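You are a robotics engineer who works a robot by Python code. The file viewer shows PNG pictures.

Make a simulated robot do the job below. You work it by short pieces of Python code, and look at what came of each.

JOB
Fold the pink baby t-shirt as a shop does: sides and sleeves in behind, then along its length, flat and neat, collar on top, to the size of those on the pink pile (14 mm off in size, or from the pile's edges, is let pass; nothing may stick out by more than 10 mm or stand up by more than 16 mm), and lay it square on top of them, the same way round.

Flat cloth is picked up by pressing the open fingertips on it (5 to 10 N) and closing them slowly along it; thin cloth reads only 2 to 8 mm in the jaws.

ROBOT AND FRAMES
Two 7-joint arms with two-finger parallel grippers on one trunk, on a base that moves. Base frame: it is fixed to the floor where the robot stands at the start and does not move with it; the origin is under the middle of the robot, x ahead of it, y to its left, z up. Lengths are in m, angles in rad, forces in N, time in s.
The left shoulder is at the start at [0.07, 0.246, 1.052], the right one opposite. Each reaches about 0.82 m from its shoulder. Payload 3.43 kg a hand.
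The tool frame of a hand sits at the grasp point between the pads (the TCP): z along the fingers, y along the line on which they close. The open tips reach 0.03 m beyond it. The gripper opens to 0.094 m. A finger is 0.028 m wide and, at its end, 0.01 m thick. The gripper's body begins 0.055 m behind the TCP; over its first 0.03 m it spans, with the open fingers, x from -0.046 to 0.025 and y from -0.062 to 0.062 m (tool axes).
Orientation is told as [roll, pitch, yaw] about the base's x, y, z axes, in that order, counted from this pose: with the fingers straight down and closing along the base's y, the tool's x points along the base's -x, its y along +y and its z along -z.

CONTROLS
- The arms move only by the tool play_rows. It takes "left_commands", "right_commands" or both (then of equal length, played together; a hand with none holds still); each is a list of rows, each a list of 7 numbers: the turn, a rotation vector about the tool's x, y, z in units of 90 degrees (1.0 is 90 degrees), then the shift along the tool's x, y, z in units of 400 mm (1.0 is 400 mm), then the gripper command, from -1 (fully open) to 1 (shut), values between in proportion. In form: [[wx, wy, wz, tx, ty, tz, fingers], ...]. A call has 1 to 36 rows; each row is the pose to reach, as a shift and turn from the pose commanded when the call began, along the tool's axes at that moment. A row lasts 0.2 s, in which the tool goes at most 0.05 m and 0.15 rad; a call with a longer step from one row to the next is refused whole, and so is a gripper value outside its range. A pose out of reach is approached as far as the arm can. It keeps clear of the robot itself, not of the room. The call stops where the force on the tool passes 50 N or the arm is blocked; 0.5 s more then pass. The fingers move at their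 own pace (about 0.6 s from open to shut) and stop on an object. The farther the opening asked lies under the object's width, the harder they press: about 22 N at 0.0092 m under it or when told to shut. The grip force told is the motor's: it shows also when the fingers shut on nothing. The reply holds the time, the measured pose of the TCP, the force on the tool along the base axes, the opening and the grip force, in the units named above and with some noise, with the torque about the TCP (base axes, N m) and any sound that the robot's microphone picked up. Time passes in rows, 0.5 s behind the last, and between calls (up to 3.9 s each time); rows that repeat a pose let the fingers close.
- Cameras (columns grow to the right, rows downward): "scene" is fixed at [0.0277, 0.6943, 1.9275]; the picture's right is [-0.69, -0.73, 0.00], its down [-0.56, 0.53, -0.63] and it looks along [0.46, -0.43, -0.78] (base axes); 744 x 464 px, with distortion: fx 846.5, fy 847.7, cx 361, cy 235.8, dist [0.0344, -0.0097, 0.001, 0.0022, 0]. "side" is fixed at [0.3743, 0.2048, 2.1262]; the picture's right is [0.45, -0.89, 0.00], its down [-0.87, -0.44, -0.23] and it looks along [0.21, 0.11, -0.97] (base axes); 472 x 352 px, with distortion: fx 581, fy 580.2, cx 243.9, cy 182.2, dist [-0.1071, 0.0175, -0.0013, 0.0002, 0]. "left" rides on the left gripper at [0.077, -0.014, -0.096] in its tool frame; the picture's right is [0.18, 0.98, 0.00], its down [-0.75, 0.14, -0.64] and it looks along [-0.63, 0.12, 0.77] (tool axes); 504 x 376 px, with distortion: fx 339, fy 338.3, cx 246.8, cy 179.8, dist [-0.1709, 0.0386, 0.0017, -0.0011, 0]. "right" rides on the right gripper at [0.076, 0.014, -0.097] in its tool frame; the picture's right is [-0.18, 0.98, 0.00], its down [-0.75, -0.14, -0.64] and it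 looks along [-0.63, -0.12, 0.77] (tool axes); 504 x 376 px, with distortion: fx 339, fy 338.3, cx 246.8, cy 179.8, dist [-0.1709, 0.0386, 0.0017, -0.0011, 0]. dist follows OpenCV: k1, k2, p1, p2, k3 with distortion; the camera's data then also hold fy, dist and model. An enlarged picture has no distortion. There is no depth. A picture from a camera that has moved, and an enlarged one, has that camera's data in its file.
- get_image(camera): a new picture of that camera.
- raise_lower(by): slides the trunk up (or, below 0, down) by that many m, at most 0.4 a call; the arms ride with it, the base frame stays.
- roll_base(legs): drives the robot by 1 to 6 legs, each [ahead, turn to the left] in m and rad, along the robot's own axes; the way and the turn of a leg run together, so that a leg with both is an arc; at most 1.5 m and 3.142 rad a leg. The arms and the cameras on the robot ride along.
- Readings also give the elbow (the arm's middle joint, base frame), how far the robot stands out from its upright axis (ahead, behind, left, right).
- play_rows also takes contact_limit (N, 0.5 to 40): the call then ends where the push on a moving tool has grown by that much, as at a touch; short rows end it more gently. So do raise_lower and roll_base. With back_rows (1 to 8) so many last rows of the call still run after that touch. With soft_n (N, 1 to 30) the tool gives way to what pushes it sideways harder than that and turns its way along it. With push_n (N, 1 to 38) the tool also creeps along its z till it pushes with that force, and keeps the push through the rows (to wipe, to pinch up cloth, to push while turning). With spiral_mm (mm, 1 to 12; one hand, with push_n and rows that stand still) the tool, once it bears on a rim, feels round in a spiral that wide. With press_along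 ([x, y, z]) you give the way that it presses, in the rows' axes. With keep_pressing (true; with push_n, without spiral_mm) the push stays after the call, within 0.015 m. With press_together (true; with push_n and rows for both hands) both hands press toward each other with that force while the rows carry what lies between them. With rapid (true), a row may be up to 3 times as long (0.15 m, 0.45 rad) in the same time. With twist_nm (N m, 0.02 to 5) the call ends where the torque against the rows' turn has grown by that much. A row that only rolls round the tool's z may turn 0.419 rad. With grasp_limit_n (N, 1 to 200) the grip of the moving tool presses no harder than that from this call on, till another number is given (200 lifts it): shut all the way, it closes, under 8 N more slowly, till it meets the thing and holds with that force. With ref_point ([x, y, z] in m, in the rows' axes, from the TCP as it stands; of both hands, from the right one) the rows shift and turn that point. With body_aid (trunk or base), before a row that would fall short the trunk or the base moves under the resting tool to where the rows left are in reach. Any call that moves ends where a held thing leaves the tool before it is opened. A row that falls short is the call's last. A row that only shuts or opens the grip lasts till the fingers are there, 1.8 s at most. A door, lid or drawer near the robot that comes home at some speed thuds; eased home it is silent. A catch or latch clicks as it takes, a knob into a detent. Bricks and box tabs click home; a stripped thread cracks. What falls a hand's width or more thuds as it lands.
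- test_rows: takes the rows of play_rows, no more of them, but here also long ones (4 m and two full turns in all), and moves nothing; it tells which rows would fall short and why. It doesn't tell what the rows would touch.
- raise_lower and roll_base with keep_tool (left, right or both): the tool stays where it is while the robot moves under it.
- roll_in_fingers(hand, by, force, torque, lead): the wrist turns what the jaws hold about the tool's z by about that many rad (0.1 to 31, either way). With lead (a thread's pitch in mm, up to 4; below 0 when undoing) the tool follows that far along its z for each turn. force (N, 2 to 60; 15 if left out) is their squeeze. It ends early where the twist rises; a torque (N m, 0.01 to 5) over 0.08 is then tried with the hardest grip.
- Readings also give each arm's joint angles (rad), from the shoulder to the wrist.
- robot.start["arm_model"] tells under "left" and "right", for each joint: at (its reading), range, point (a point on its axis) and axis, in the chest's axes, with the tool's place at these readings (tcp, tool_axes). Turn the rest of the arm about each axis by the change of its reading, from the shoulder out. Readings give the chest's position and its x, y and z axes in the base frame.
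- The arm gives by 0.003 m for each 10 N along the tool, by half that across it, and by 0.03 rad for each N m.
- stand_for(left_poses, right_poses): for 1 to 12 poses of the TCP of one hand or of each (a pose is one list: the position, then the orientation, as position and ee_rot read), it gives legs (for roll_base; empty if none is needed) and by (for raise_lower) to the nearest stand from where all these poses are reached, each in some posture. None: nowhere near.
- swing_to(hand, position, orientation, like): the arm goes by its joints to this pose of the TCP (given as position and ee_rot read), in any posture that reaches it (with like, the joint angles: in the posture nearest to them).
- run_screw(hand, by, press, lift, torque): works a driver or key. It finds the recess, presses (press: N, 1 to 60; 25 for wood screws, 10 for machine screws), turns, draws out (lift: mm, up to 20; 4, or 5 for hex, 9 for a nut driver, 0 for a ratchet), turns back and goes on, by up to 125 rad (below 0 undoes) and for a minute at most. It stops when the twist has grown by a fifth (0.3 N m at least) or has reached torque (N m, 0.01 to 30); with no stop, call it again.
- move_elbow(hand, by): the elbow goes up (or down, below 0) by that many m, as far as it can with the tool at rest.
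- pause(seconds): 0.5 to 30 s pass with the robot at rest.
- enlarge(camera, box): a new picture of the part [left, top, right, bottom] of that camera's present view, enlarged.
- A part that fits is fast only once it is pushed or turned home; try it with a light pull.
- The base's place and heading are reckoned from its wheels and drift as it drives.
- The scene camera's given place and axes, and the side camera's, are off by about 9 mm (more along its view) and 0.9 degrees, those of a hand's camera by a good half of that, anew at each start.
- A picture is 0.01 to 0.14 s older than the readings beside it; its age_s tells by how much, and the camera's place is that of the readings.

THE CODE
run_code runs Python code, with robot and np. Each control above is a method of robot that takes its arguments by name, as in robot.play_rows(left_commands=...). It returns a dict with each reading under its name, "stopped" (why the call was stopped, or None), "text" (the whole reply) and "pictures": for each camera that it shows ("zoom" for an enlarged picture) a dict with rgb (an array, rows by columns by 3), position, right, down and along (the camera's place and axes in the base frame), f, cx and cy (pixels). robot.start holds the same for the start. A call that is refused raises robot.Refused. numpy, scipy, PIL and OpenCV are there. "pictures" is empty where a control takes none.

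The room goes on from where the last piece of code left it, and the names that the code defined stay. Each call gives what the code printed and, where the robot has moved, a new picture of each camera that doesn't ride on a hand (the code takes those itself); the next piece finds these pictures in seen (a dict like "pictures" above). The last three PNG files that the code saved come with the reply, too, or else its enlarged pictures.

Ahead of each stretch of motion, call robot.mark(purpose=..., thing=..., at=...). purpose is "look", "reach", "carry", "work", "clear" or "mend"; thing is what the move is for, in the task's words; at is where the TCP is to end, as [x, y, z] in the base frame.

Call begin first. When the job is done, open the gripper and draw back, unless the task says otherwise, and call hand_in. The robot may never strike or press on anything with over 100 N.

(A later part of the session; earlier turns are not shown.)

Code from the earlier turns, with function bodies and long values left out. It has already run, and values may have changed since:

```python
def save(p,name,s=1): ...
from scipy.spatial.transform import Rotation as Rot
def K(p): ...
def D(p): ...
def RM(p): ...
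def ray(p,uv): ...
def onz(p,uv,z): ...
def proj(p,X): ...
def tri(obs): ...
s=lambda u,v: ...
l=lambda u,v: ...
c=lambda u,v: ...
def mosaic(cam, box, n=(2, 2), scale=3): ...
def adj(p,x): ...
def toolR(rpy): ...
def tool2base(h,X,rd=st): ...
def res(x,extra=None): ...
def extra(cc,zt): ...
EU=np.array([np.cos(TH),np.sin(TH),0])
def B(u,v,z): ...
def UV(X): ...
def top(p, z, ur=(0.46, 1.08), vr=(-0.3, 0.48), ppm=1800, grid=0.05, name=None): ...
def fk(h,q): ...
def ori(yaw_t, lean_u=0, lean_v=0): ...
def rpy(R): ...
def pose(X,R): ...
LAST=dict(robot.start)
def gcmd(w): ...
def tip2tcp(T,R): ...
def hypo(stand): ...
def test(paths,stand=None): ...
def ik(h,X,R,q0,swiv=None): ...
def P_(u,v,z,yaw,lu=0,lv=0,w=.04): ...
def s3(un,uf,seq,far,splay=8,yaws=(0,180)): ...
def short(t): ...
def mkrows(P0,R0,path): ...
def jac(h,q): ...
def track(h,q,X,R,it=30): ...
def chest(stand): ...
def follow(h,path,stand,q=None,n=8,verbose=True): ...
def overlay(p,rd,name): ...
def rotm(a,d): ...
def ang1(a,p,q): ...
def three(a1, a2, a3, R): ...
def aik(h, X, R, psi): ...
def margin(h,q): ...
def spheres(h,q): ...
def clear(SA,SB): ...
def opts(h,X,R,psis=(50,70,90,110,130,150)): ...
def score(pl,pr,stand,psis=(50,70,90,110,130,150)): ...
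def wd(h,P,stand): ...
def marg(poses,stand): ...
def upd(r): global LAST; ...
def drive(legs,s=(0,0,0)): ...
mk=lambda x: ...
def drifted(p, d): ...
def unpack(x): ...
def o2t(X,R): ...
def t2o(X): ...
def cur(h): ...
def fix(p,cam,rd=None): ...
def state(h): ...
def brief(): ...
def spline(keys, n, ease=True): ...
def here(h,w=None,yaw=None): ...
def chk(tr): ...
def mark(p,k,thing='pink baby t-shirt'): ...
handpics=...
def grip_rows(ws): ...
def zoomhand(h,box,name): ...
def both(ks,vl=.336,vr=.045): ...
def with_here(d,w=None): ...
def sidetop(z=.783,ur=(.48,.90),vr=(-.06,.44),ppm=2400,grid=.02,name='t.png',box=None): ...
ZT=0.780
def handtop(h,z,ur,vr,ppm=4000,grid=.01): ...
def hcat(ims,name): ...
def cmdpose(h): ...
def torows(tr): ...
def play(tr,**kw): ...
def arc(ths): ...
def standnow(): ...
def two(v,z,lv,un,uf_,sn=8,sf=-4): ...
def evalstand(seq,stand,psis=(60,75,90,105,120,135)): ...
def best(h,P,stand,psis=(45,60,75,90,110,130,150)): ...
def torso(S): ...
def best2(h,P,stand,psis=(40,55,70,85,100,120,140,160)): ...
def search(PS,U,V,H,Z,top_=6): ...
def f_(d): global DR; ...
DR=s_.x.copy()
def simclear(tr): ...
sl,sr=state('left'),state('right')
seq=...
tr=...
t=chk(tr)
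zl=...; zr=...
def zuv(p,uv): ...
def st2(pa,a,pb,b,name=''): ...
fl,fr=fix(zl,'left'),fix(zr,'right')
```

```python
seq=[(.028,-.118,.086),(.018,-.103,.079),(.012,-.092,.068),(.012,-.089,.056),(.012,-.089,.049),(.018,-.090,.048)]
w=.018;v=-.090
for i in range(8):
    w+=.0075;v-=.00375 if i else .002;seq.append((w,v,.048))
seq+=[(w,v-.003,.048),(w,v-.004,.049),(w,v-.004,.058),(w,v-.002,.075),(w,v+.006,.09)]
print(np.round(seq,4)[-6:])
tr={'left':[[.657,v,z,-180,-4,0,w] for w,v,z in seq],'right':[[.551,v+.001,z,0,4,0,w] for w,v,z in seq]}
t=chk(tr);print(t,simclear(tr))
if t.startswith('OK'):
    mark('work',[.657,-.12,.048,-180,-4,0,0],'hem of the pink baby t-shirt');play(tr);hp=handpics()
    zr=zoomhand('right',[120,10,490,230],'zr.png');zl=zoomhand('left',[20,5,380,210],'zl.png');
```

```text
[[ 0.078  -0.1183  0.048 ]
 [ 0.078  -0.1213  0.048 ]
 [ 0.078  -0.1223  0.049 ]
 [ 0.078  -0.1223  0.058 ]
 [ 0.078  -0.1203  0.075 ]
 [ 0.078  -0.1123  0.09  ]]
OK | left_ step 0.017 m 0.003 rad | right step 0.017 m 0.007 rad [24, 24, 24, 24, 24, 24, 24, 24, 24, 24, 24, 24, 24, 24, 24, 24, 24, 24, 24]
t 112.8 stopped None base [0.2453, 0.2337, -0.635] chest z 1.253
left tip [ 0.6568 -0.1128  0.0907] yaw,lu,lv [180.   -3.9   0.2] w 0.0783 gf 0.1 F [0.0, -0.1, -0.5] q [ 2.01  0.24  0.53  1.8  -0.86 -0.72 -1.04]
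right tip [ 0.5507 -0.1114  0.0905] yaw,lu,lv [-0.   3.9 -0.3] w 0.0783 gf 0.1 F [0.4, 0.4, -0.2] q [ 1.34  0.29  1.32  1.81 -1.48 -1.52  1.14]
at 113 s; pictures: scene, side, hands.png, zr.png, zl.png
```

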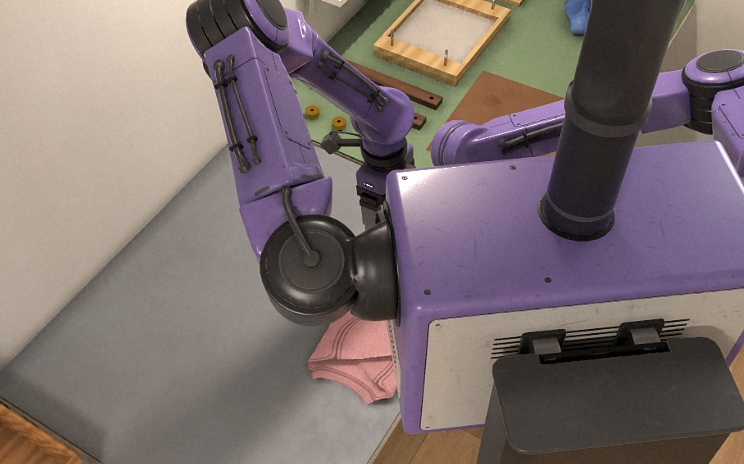

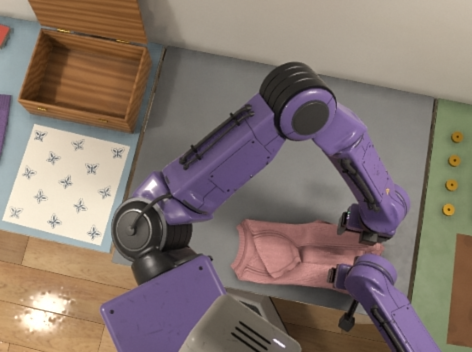

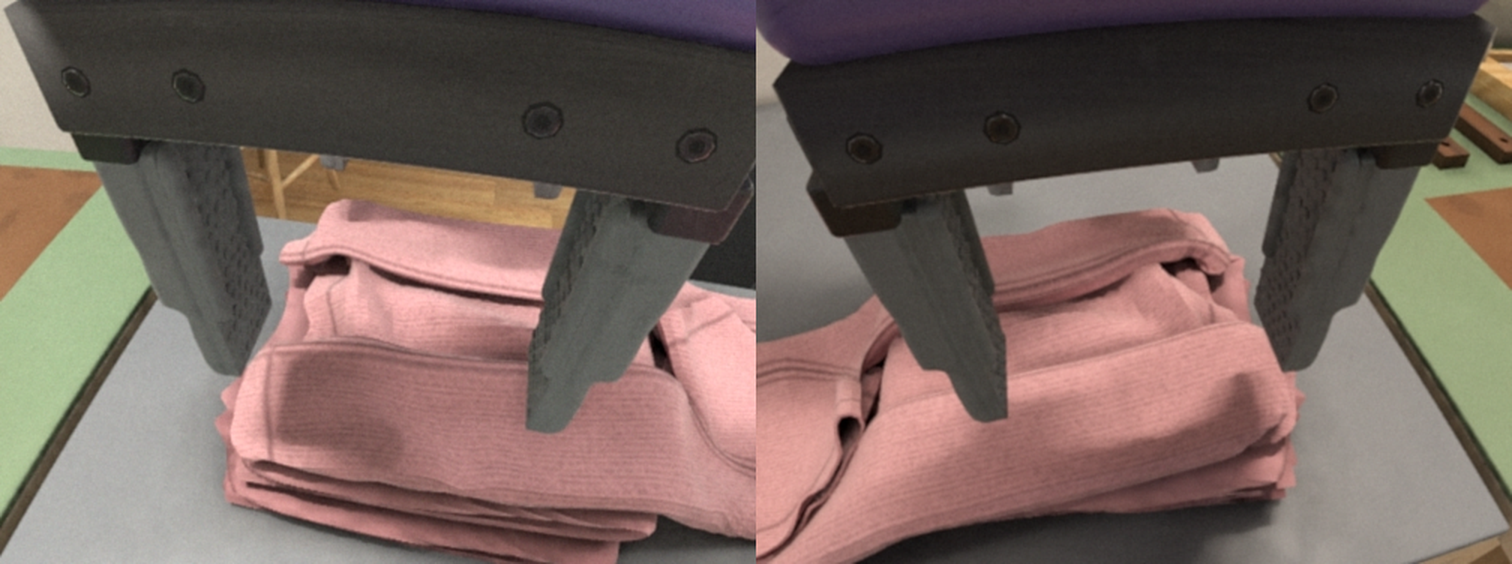

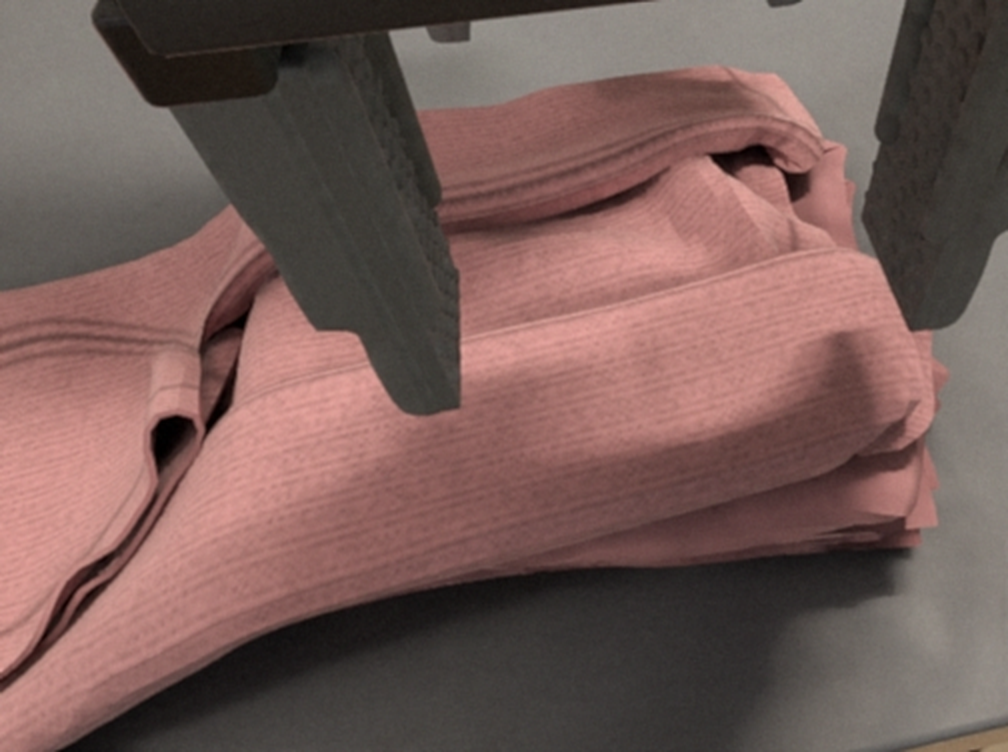

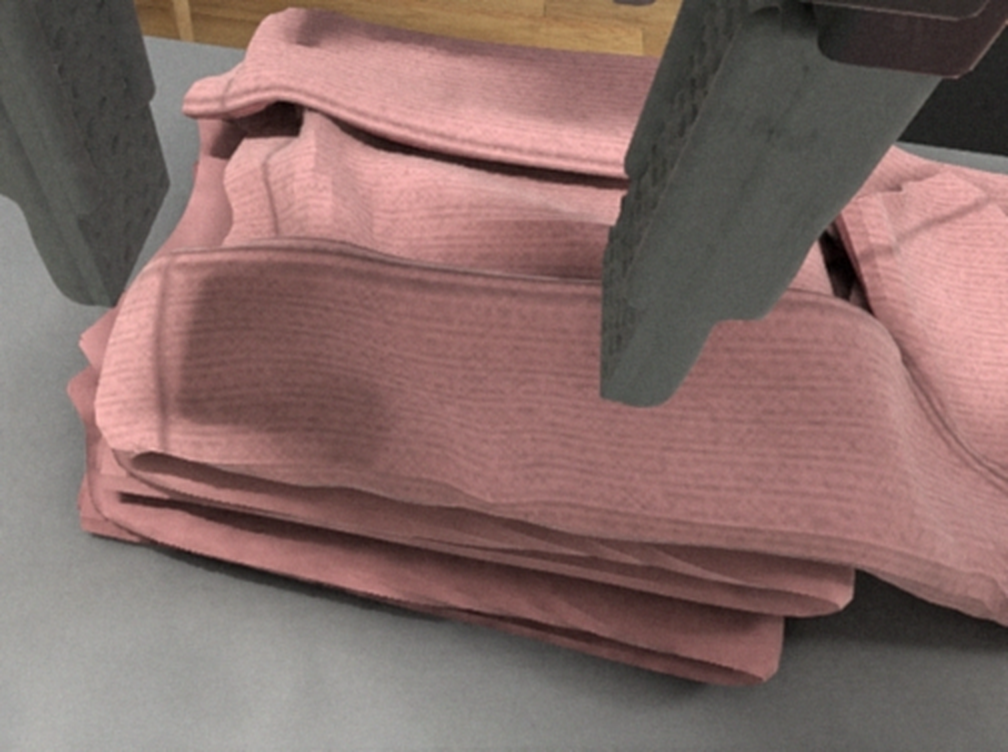

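```python
fl,fr=fix(zl,'left'),fix(zr,'right')
st2(fl,(186,100),fr,(878,260),'near flap hem corner');st2(fl,(230,97),fr,(840,250),'near flap stitch');st2(fl,(285,92),fr,(795,252),'near flap arch')
st2(fl,(160,255),fr,(822,140),'far flap hem corner');st2(fl,(290,243),fr,(720,120),'far flap arch')
st2(fl,(295,10),fr,(860,335),'near arch top');st2(fl,(840,210),fr,(195,420),'sleeve corner')
st2(fl,(305,113),fr,(790,235),'body arch near');st2(fl,(520,165),fr,(560,312),'near flap mid')
sp=sidetop(z=.80,ur=(.47,.75),vr=(-.22,.26),ppm=2800,grid=.02,name='t2.png')
hcat([top(fl,.83,ur=(.5,.70),vr=(-.21,-.05),ppm=4000,grid=.01),top(fr,.83,ur=(.5,.70),vr=(-.21,-.05),ppm=4000,grid=.01)],'t.png')
```

```text
near flap hem corner [ 0.5827 -0.1718  0.0537] [[-5.5, -2.6], [-5.8, 2.7]]
near flap stitch [ 0.5834 -0.1601  0.0585] [[-3.3, -1.5], [-3.6, 1.5]]
near flap arch [ 0.5817 -0.1465  0.062 ] [[-1.3, -0.5], [-1.4, 0.5]]
far flap hem corner [ 0.6303 -0.1672  0.0508] [[4.5, 2.0], [3.6, -1.6]]
far flap arch [ 0.6304 -0.1357  0.0637] [[5.5, 2.0], [4.4, -1.4]]
near arch top [ 0.5525 -0.1515  0.0668] [[-0.5, -0.2], [-0.7, 0.3]]
sleeve corner [ 0.5746 -0.0012  0.0432] [[1.8, -0.2], [2.0, 0.2]]
body arch near [ 0.5867 -0.1433  0.0616] [[5.1, 2.1], [5.4, -1.8]]
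near flap mid [ 0.5834 -0.0861  0.0506] [[3.4, 0.5], [3.6, -0.4]]
at 113 s; pictures: t2.png, t.png
```

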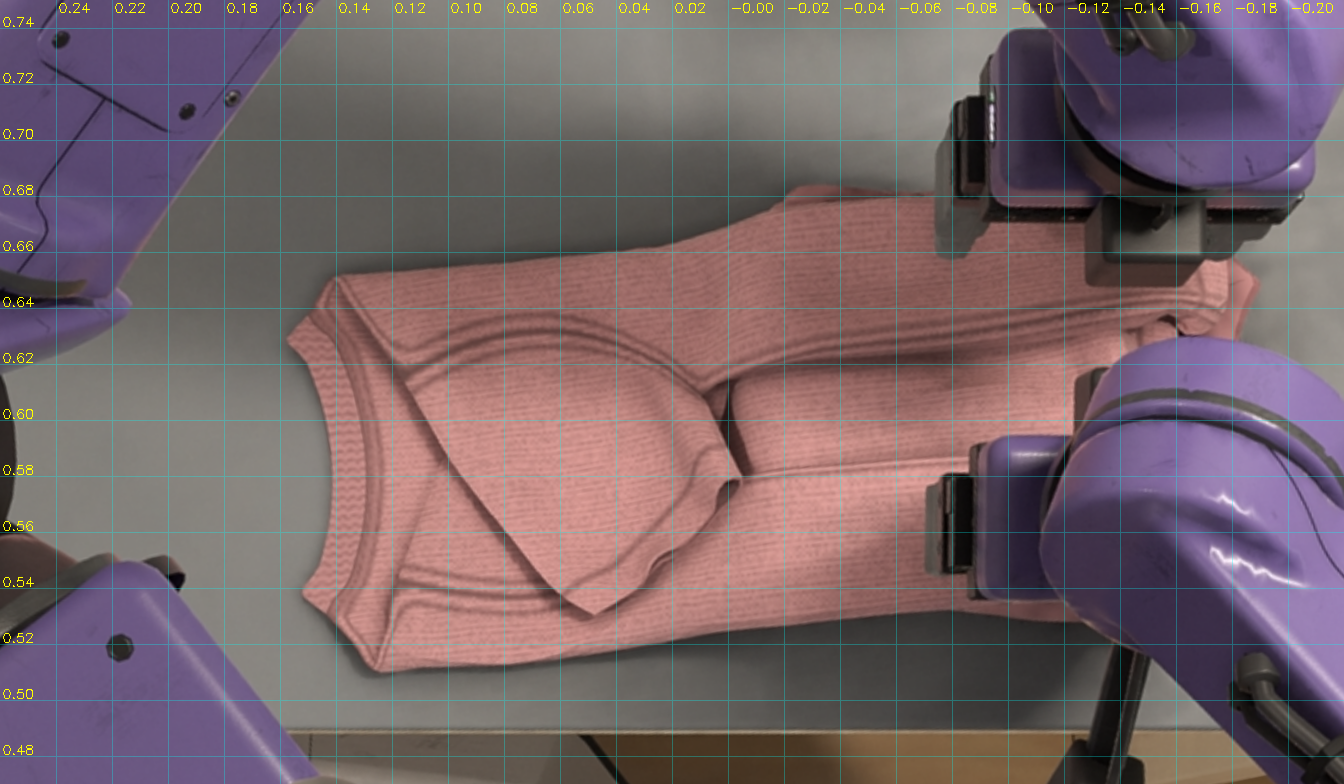

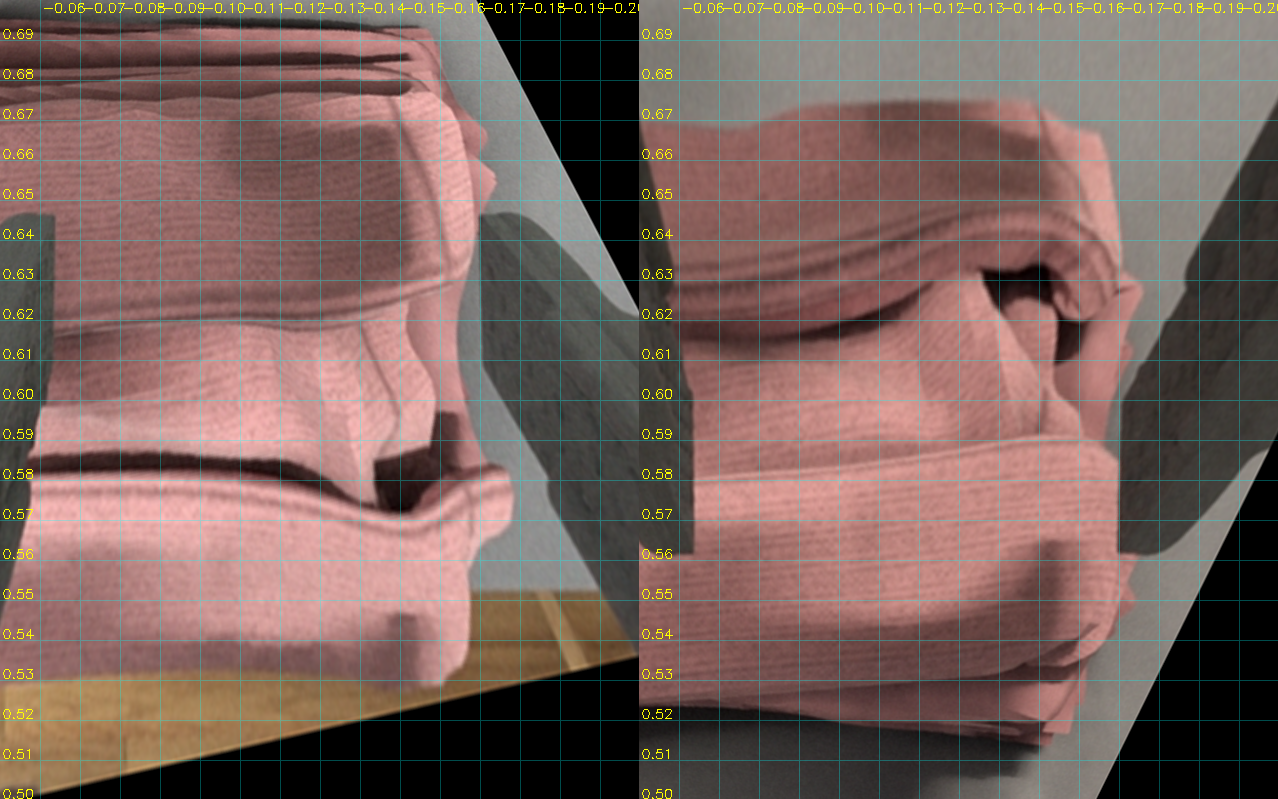

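```python
mark('mend',[.657,-.162,.05,-180,-4,0,0],'hem of the pink baby t-shirt')
tr=spline({'left':[here('left',None,-180),[.658,-.133,.075,-180,-4,0,.056],[.658,-.136,.052,-180,-4,0,.048]],'right':[here('right',None,0),[.550,-.141,.075,0,4,0,.056],[.550,-.145,.052,0,4,0,.048]]},6)
play(tr)
ws=[.048]*4+[.043,.038,.033,.028,.023,.018,.013,0,0,0,0]
r=upd(robot.play_rows(left_commands=grip_rows(ws),right_commands=grip_rows(ws),push_n=5));OFF={'left':.002,'right':.002};brief()
zr=zoomhand('right',[120,40,400,230],'zr.png');zl=zoomhand('left',[110,25,380,210],'zl.png');
```

```text
t 114.8 stopped None base [0.2453, 0.2337, -0.635] chest z 1.2523
left tip [ 0.6579 -0.1356  0.0515] yaw,lu,lv [179.9  -4.1   0. ] w 0.0464 gf 0.1 F [-0.1, 0.4, 0.7] q [ 1.87  0.18  0.54  1.63 -0.85 -0.71 -1.09]
right tip [ 0.5501 -0.1447  0.0522] yaw,lu,lv [-0.   3.9 -0.2] w 0.0464 gf 0.1 F [0.9, 0.2, -0.4] q [ 1.27  0.32  1.31  1.71 -1.55 -1.44  1.  ]
t 129.1 stopped None base [0.2453, 0.2337, -0.635] chest z 1.2523
left tip [ 0.657  -0.1359  0.0477] yaw,lu,lv [-179.9   -4.    -0.3] w 0.0076 gf 19.7 F [0.4, -0.3, 5.0] q [ 1.87  0.17  0.54  1.63 -0.86 -0.69 -1.08]
right tip [ 0.5508 -0.143   0.0456] yaw,lu,lv [-0.1  4.   0.3] w 0.0087 gf 9.6 F [0.3, 1.1, 4.7] q [ 1.27  0.32  1.29  1.69 -1.55 -1.4   0.99]
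at 129 s; pictures: scene, side, zr.png, zl.png
```

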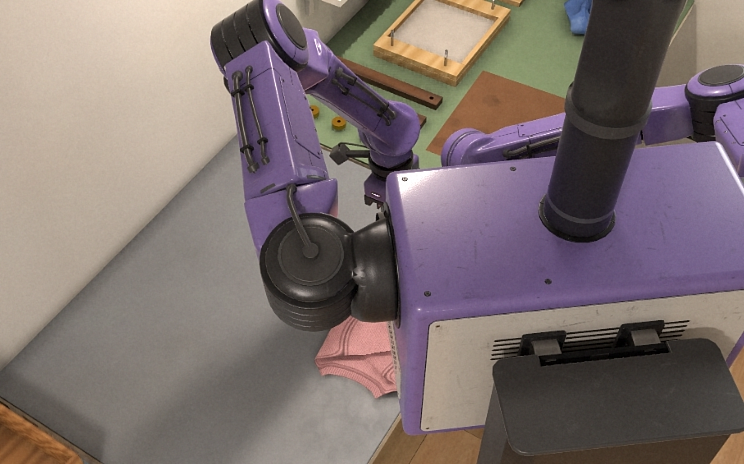

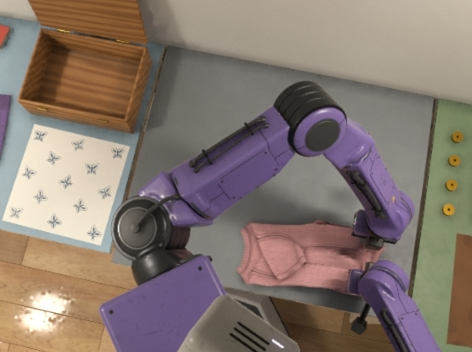

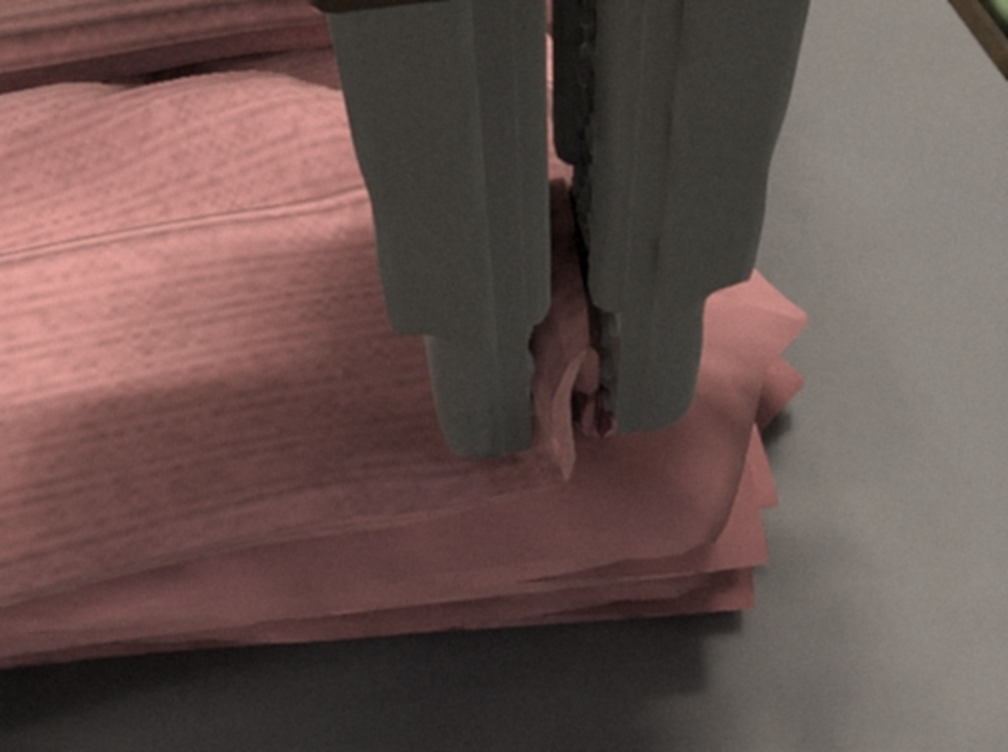

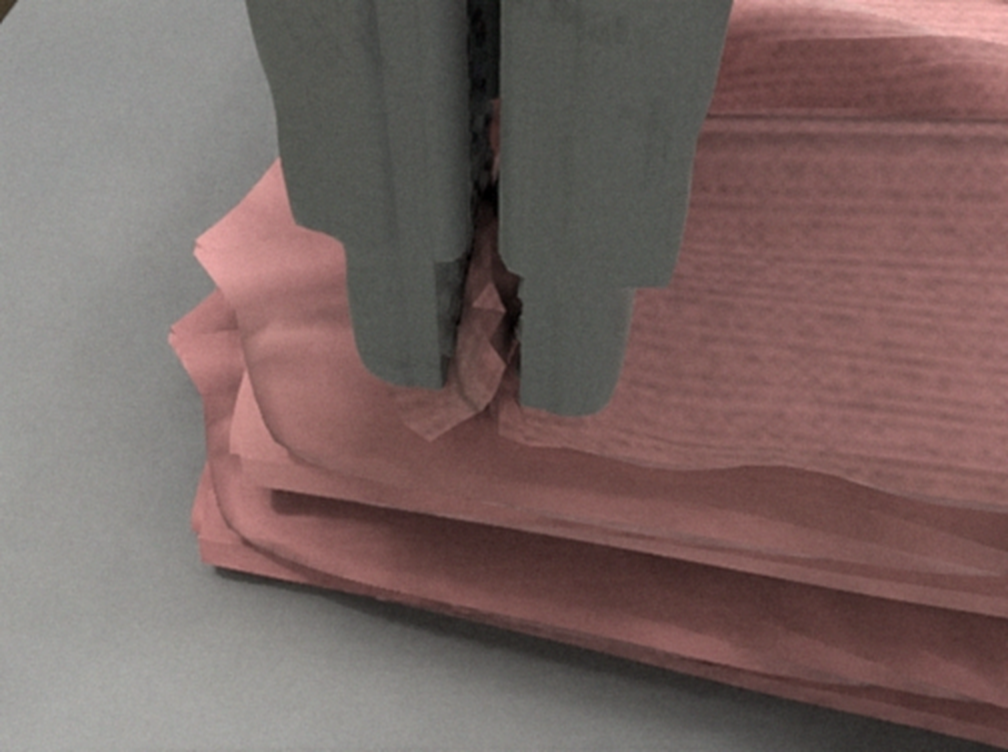

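```python
seq=[(0,.049,0,0),(.05,.052,2,0),(.3,.057,7,0),(.65,.06,13,0),(.9,.06,18,0),(1,.06,20,0),(1.1,.06,20,.02),(1.4,.061,20,.04),(1.7,.063,20,.04),(1.9,.072,17,.04),(1.8,.09,11,.04),(1.2,.105,5,.04)]
tr={'left':[[.657,-.136-.02*min(a,1)-.018*max(a-1,0),z,-180,-4,lv,w] for a,z,lv,w in seq],'right':[[.5505,-.143-.015*min(a,1)-.018*max(a-1,0),z,0,4,lv,w] for a,z,lv,w in seq]}
t=chk(tr);print(t,simclear(tr))
if t.startswith('OK'):
    play(tr);hp=handpics()
    zr=zoomhand('right',[120,10,490,230],'zr.png');zl=zoomhand('left',[20,5,380,210],'zl.png');
```

```text
OK | left_ step 0.021 m 0.105 rad | right step 0.021 m 0.105 rad [25, 25, 25, 25, 25, 25, 25, 25, 25, 25, 25, 25]
t 133.1 stopped None base [0.2453, 0.2337, -0.635] chest z 1.253
left tip [ 0.6579 -0.1593  0.1047] yaw,lu,lv [-180.    -4.     5.3] w 0.0407 gf 0.1 F [-0.1, 0.2, 0.0] q [ 1.93  0.15  0.62  1.53 -0.61 -0.99 -1.1 ]
right tip [ 0.5507 -0.1614  0.1043] yaw,lu,lv [0.  3.8 4.8] w 0.0403 gf 0.0 F [0.3, 0.9, -0.9] q [ 1.37  0.41  1.36  1.75 -1.35 -1.45  0.9 ]
at 133 s; pictures: scene, side, hands.png, zr.png, zl.png
```

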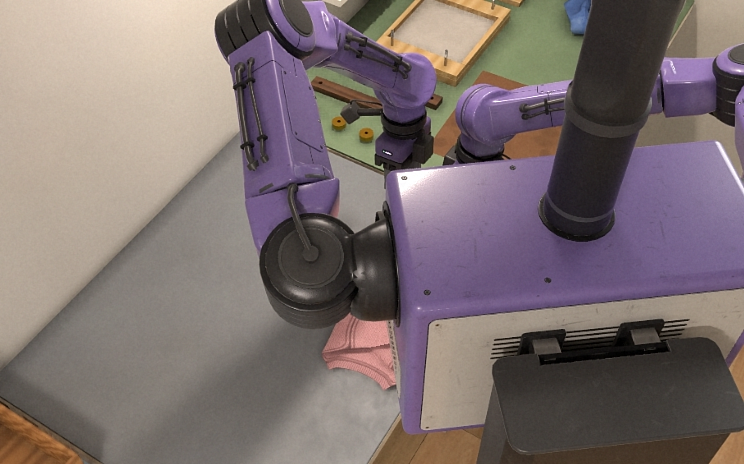

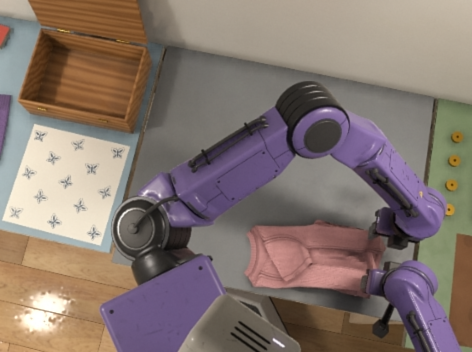

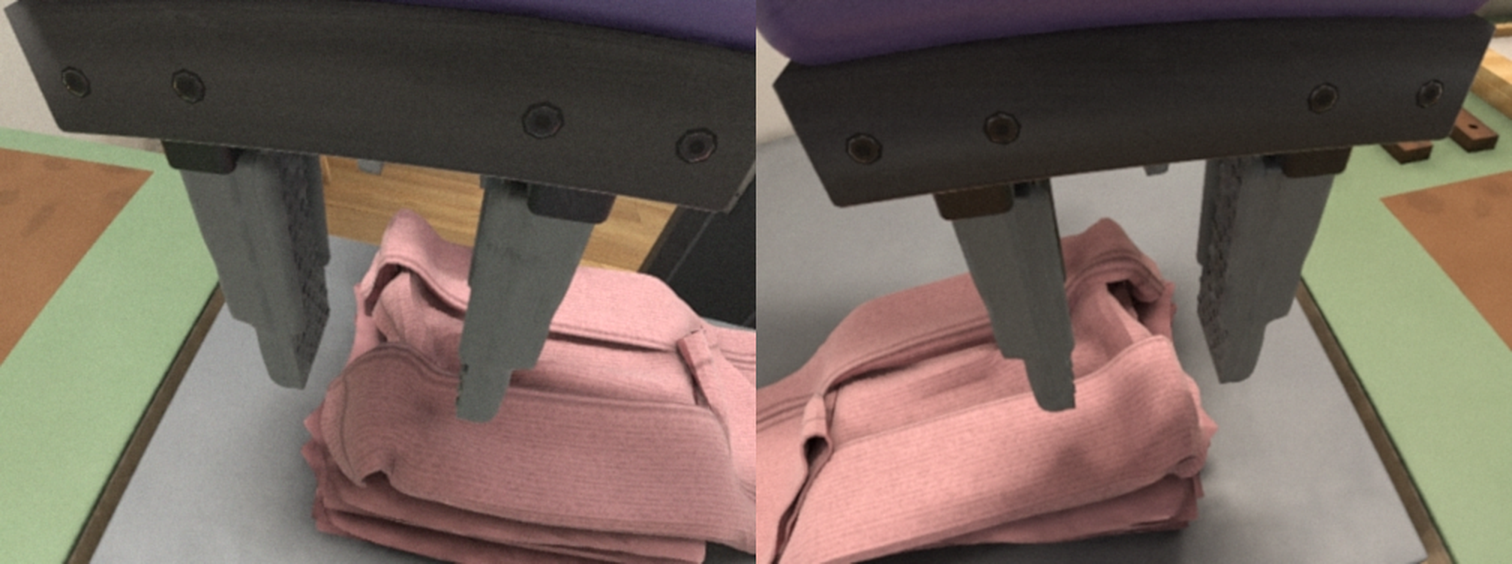

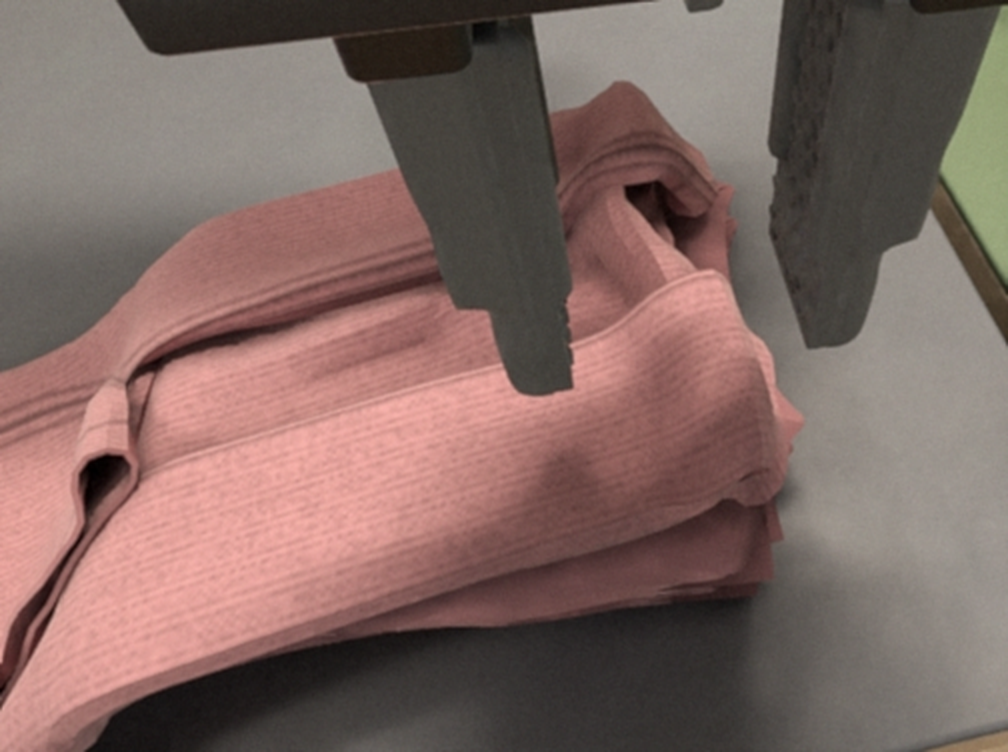

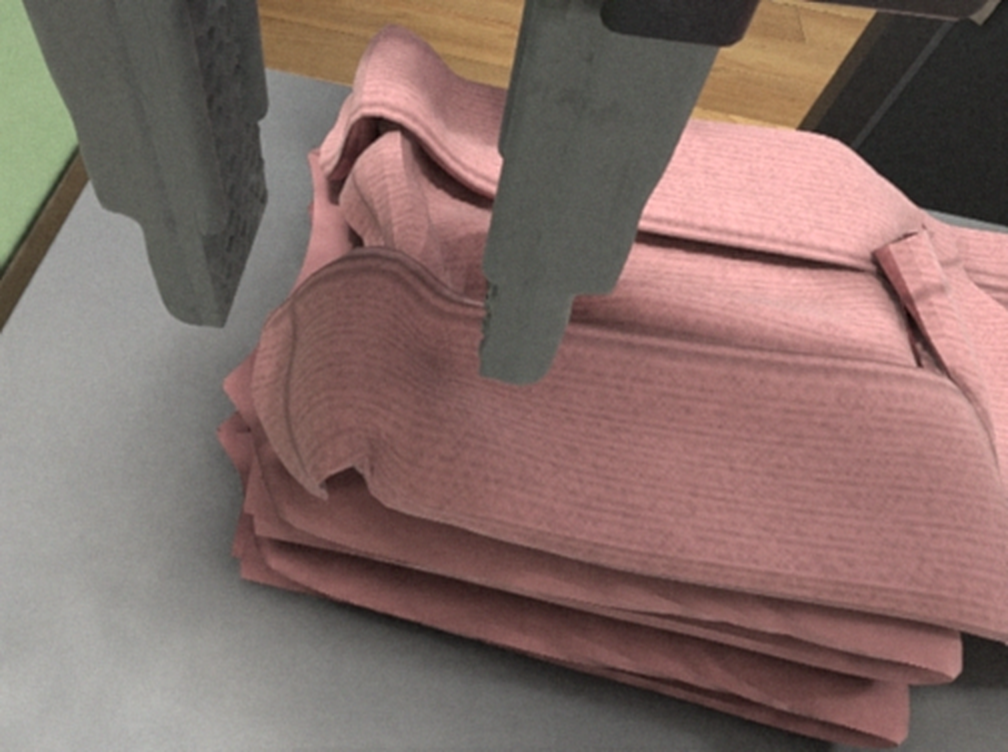

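```python
fl,fr=fix(zl,'left'),fix(zr,'right')
st2(fl,(392,27),fr,(740,340),'near arch top');st2(fl,(380,112),fr,(712,271),'near flap edge top');st2(fl,(370,250),fr,(630,140),'far flap edge top')
st2(fl,(290,305),fr,(712,185),'far flap stitch');st2(fl,(877,252),fr,(130,458),'sleeve corner')
sp=sidetop(z=.80,ur=(.47,.75),vr=(-.22,.20),ppm=2800,grid=.02,name='t2.png')
hcat([top(fl,.823,ur=(.5,.70),vr=(-.21,-.05),ppm=4000,grid=.01),top(fr,.823,ur=(.5,.70),vr=(-.21,-.05),ppm=4000,grid=.01)],'t.png')
```

```text
near arch top [ 0.5552 -0.1709  0.0806] [[4.5, 1.4], [5.9, -1.5]]
near flap edge top [ 0.581  -0.1692  0.0726] [[6.0, 1.8], [6.7, -1.7]]
far flap edge top [ 0.629  -0.1598  0.0762] [[0.1, 0.1], [0.1, -0.0]]
far flap stitch [ 0.6303 -0.1789  0.0504] [[5.5, 1.8], [4.5, -1.3]]
sleeve corner [ 0.5751 -0.0269  0.0556] [[-0.1, 0.0], [-0.1, 0.0]]
at 133 s; pictures: t2.png, t.png
```

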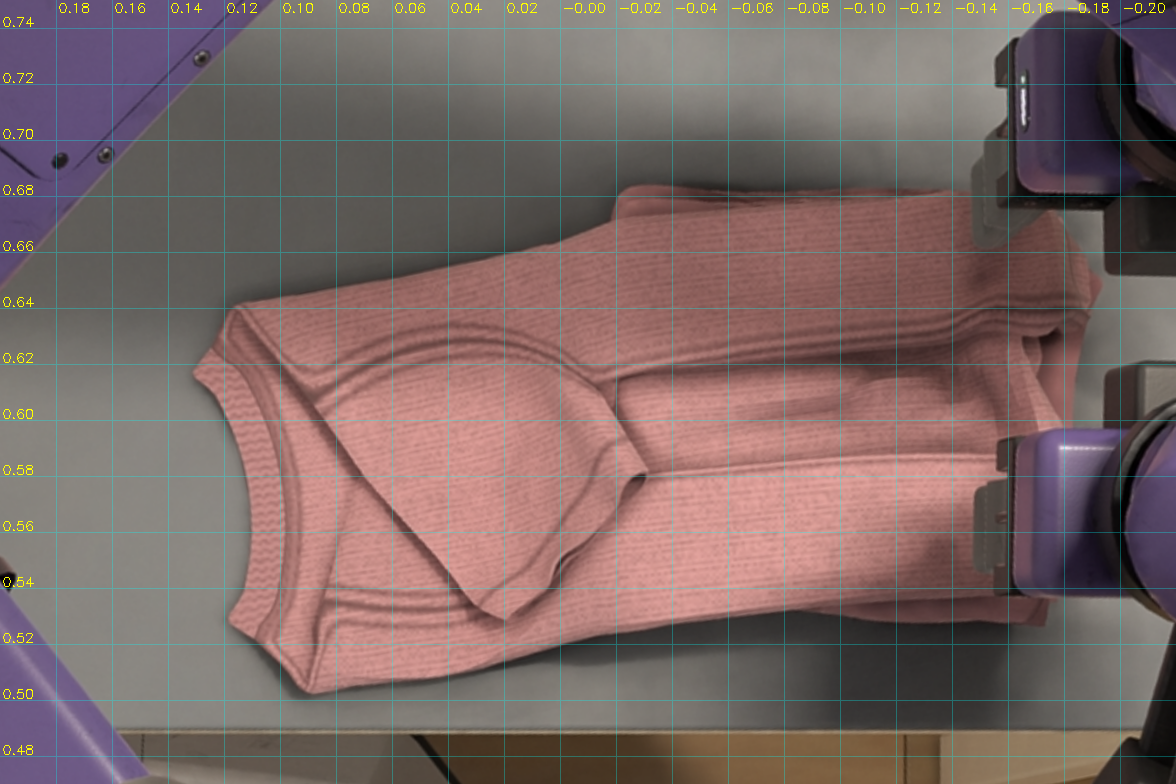

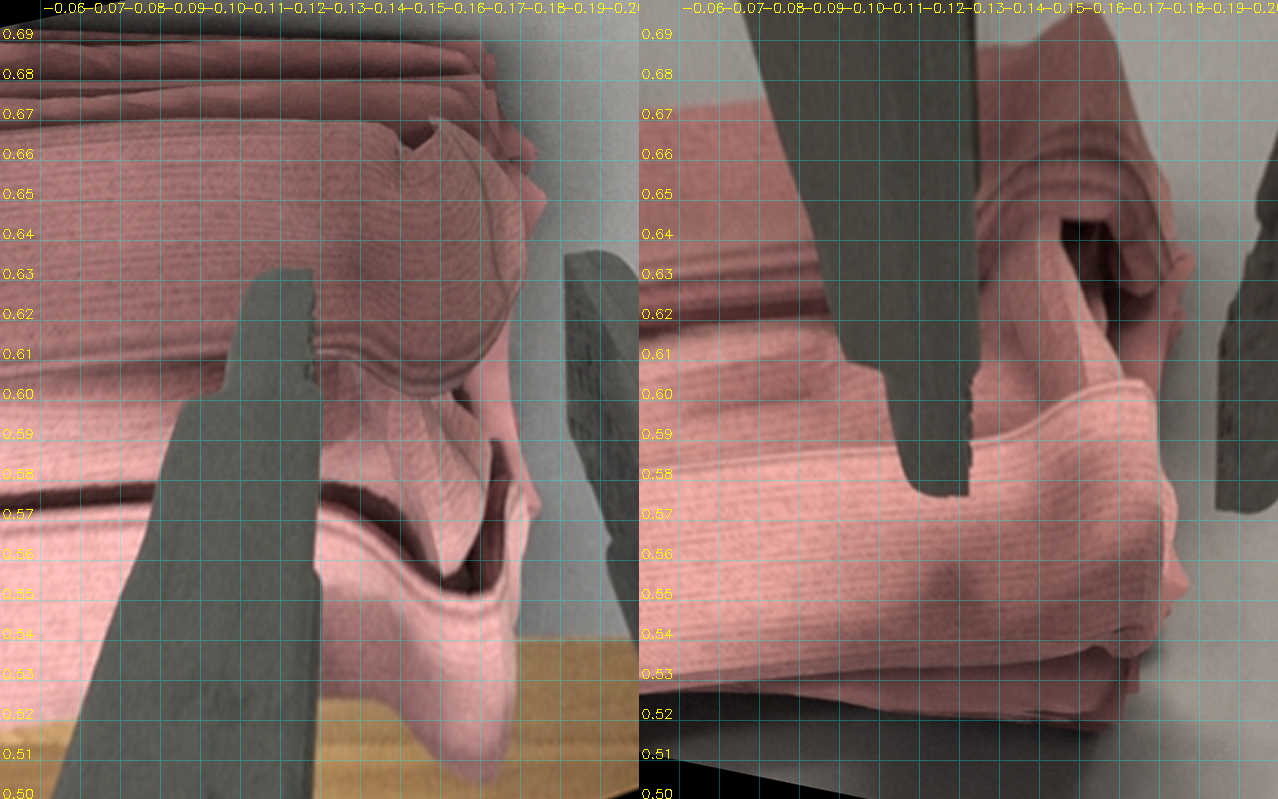

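```python
kl=[.6323,.0924,.028,-169,-4,-.8,.04];kr=[.5237,.0714,.028,11,4,.8,.04]
tr=spline(with_here({'left':[[.652,-.07,.105,-177,-4,0,.04],[.638,.055,.08,-171,-4,-.6,.04],kl],'right':[[.545,-.078,.105,3,4,0,.04],[.529,.036,.08,9,4,.6,.04],kr]}),14)
nxt={'left':np.vstack([tr['left'],[[.6323,.0924,.004,-169,-4,-.8,.04],[.645,.115,.004,-175,-4,0,.04],[.659,.138,.004,-180,-4,0,.04]]]),'right':np.vstack([tr['right'],[[.5237,.0714,.004,11,4,.8,.04],[.536,.105,.004,5,4,0,.04],[.549,.138,.004,0,4,0,.04]]])}
print(chk(nxt),simclear(nxt))
t=chk(tr)
if t.startswith('OK'):
    mark('reach',kl,'shoulders of the pink baby t-shirt');play(tr);hp=handpics()
    hcat([handtop('left',.786,(.50,.70),(.02,.17)),handtop('right',.786,(.47,.67),(.0,.15))],'t.png')
```

```text
OK | left_ step 0.028 m 0.105 rad | right step 0.036 m 0.105 rad [25, 25, 25, 25, 25, 26, 27, 28, 29, 29, 29, 29, 29, 29, 29, 28, 28]
t 137.3 stopped None base [0.2453, 0.2337, -0.635] chest z 1.2537
left tip [0.6328 0.0916 0.0276] yaw,lu,lv [-169.2   -4.2   -1. ] w 0.0407 gf 0.1 F [-0.1, 0.2, 0.7] q [ 2.03 -0.34 -0.07  2.31 -0.92  0.47 -1.14]
right tip [0.5236 0.0701 0.028 ] yaw,lu,lv [10.8  4.1  0.7] w 0.0403 gf 0.0 F [0.8, 1.2, -0.4] q [ 1.2  -0.12  1.12  1.75 -1.67 -1.46  1.38]
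at 137 s; pictures: scene, side, hands.png, t.png
```

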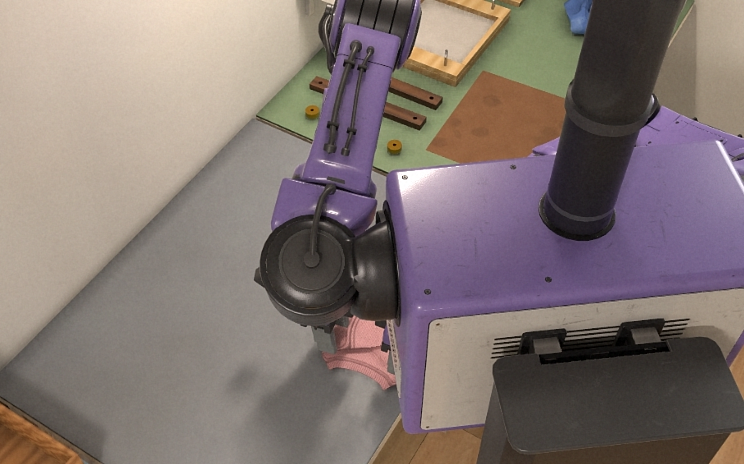

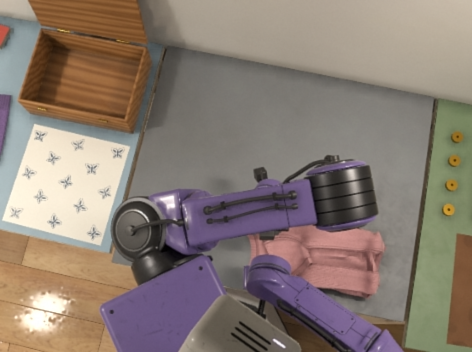

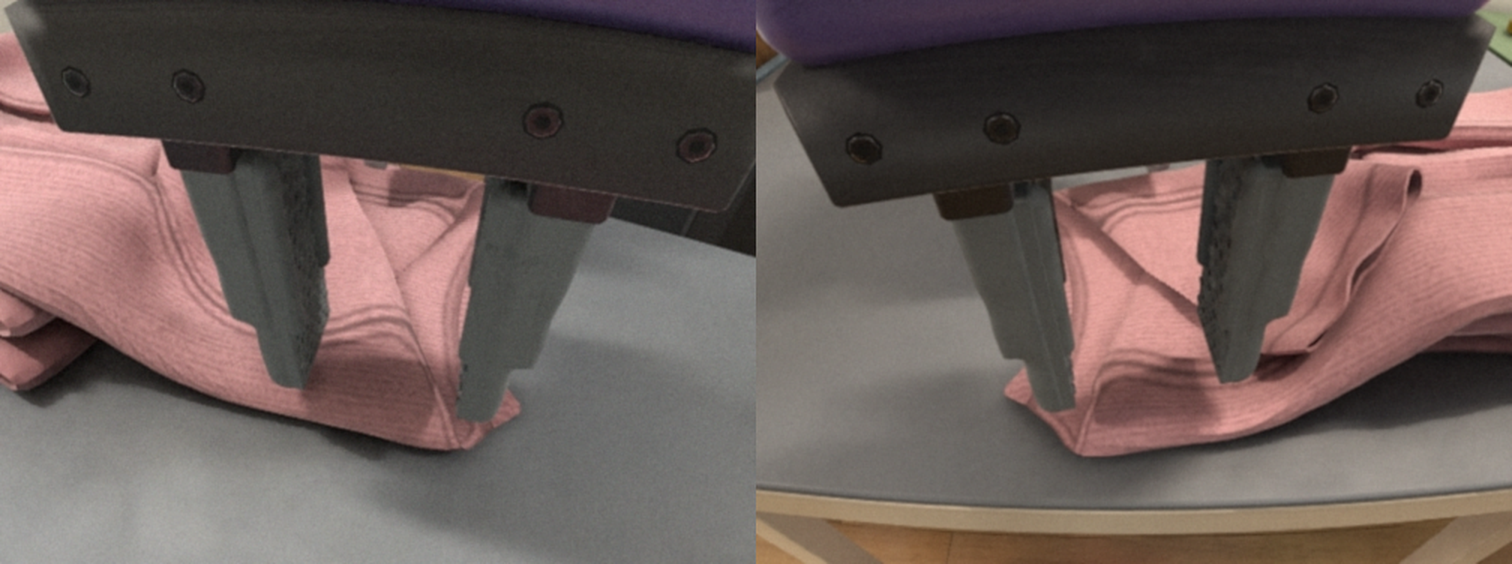

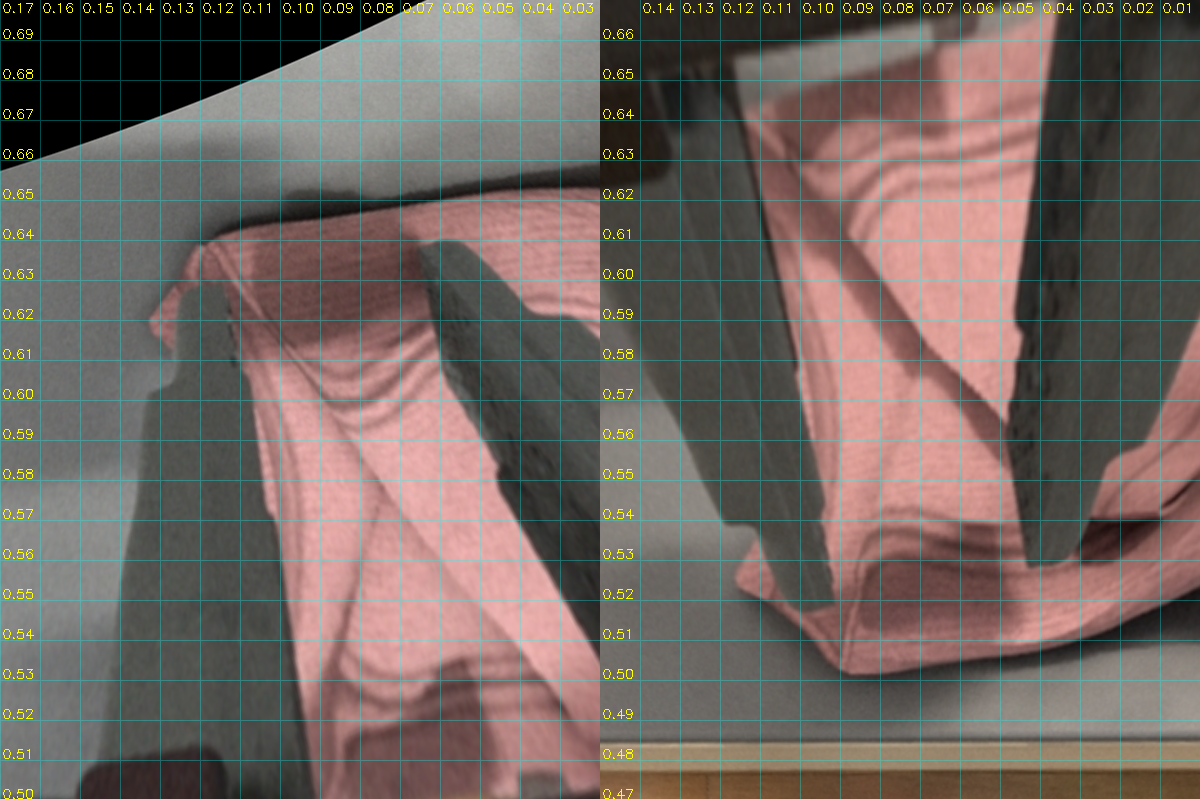

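```python
DR[:2]+=EU[:2]*.002
def pair(v,z,lv,w,un=.549,uf_=.659): return [uf_,v,z,-180,-4,lv,w],[un,v,z,0,4,lv,w]
def pairs(ks,**kw):
    a=[pair(*k,**kw) for k in ks];return {'left':[x[0] for x in a],'right':[x[1] for x in a]}
fold=pairs([(.138,.004,0,0),(.12,.04,0,0),(.08,.10,3,0),(.03,.16,8,0),(-.015,.20,14,0),(-.06,.165,22,0),(-.11,.115,30,0),(-.15,.065,38,0),(-.2,.07,30,.02),(-.2,.12,15,.02)])
print(chk(fold));print(robot.test_rows(**torows(fold))['text']);print(simclear(fold));print(LAST['left_elbow'])
```

```text
left: row 9 (row 9: the arm is stretched; short by 0.007 m and 0.017 rad | left_ step 0.080 m 0.262 rad | right step 0.080 m 0.262 rad
left hand would fall short: row 9 (row 9: the arm is stretched; short by 0.007 m and 0.017 rad; another posture of the arm reaches the last pose; with body_aid the robot looks for a place from which the rows are in reach)
[28, 28, 28, 22, 8, 13, 25, 28, 27, 28]
[0.599, 0.162, 1.348]
at 137 s; pictures: scene, side
```

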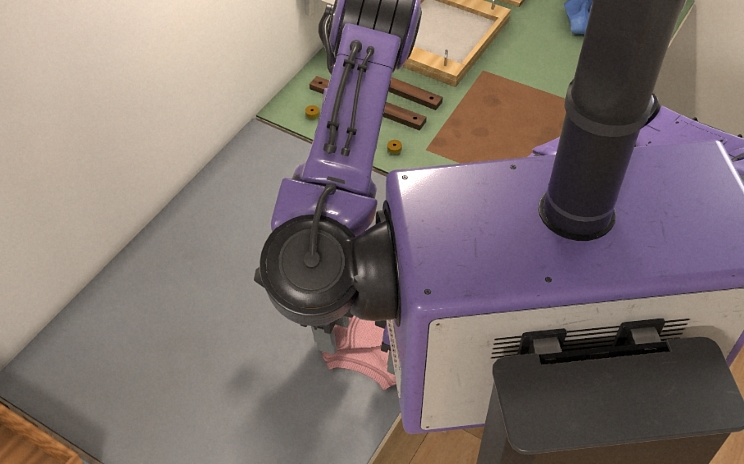

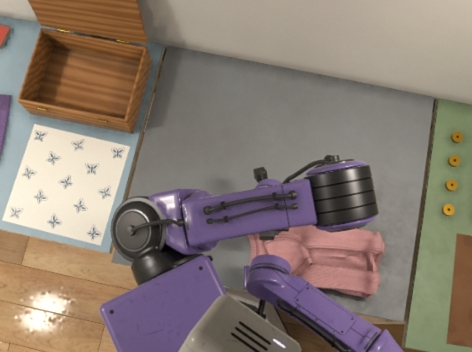

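```python
def simdetail(tr):
    f=chest(standnow());q={h:np.array(LAST[h+'_joint angles']) for h in('left','right')}
    for i in range(len(next(iter(tr.values())))):
        for h in tr:
            p0,R0,_,_=fk(h,q[h]);X,R=f(*P_(*tr[h][i])[:2]);rv=Rot.from_matrix(R0.T@R).as_rotvec()
            for s_ in np.linspace(0,1,7)[1:]: q[h],e=track(h,q[h],p0+(X-p0)*s_,R0@Rot.from_rotvec(rv*s_).as_matrix())
        a,b=spheres('left',q['left']),spheres('right',q['right'])
        M=np.linalg.norm(a[:,None,:3]-b[None,:,:3],axis=2)-a[:,None,3]-b[None,:,3];M2=M[:15];ij=np.unravel_index(M2.argmin(),M2.shape)
        print(np.round(tr['left'][i][1:3],3),q['left'].round(2),q['right'].round(2),'arm',int(M2.min()*1000),tuple(int(k) for k in ij),'torso',int(torso(a)*1000),int(torso(b)*1000))
simdetail(fold)
```

```text
[0.138 0.004] [ 1.85 -0.36 -0.25  2.28 -0.99  0.65 -1.4 ] [ 1.06 -0.36  1.08  1.49 -1.68 -1.48  1.59] arm 44 (13, 15) torso 140 56
[0.12 0.04] [ 2.03 -0.33 -0.19  2.35 -1.08  0.55 -1.29] [ 1.16 -0.3   1.15  1.61 -1.61 -1.54  1.62] arm 44 (13, 15) torso 136 33
[0.08 0.1 ] [ 2.32  0.31  0.1   2.38 -1.4  -0.32 -0.82] [ 1.28 -0.13  1.28  1.8  -1.48 -1.58  1.58] arm 44 (14, 15) torso 148 44
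[0.03 0.16] [ 2.42  0.42  0.32  2.28 -0.83 -0.77 -1.05] [ 1.37  0.08  1.42  1.93 -1.32 -1.59  1.45] arm 44 (14, 15) torso 166 78
[-0.015  0.2  ] [ 2.39  0.36  0.48  2.08 -0.51 -1.08 -1.07] [ 1.39  0.25  1.54  1.96 -1.17 -1.6   1.28] arm 44 (14, 15) torso 190 115
[-0.06   0.165] [ 2.15  0.18  0.54  1.76 -0.36 -1.26 -1.06] [ 1.24  0.4   1.58  1.87 -1.16 -1.53  1.  ] arm 44 (14, 15) torso 174 168
[-0.11   0.115] [ 1.86 -0.02  0.54  1.3  -0.19 -1.52 -1.05] [ 1.1   0.47  1.64  1.67 -1.08 -1.49  0.66] arm 44 (14, 15) torso 168 198
[-0.15   0.065] [ 1.43 -0.24  0.5   0.56  0.02 -2.   -0.98] [ 0.99  0.44  1.69  1.39 -0.94 -1.53  0.36] arm 44 (14, 15) torso 146 184
[-0.2   0.07] [ 1.33 -0.33  0.46  0.26  0.06 -2.02 -1.05] [ 1.05  0.46  1.68  1.37 -1.01 -1.56  0.38] arm 43 (13, 15) torso 130 194
[-0.2   0.12] [ 1.86 -0.13  0.5   1.13 -0.14 -1.32 -1.22] [ 1.21  0.51  1.61  1.64 -1.19 -1.58  0.68] arm 44 (14, 15) torso 158 212
at 137 s; pictures: none, as the robot has not moved
```

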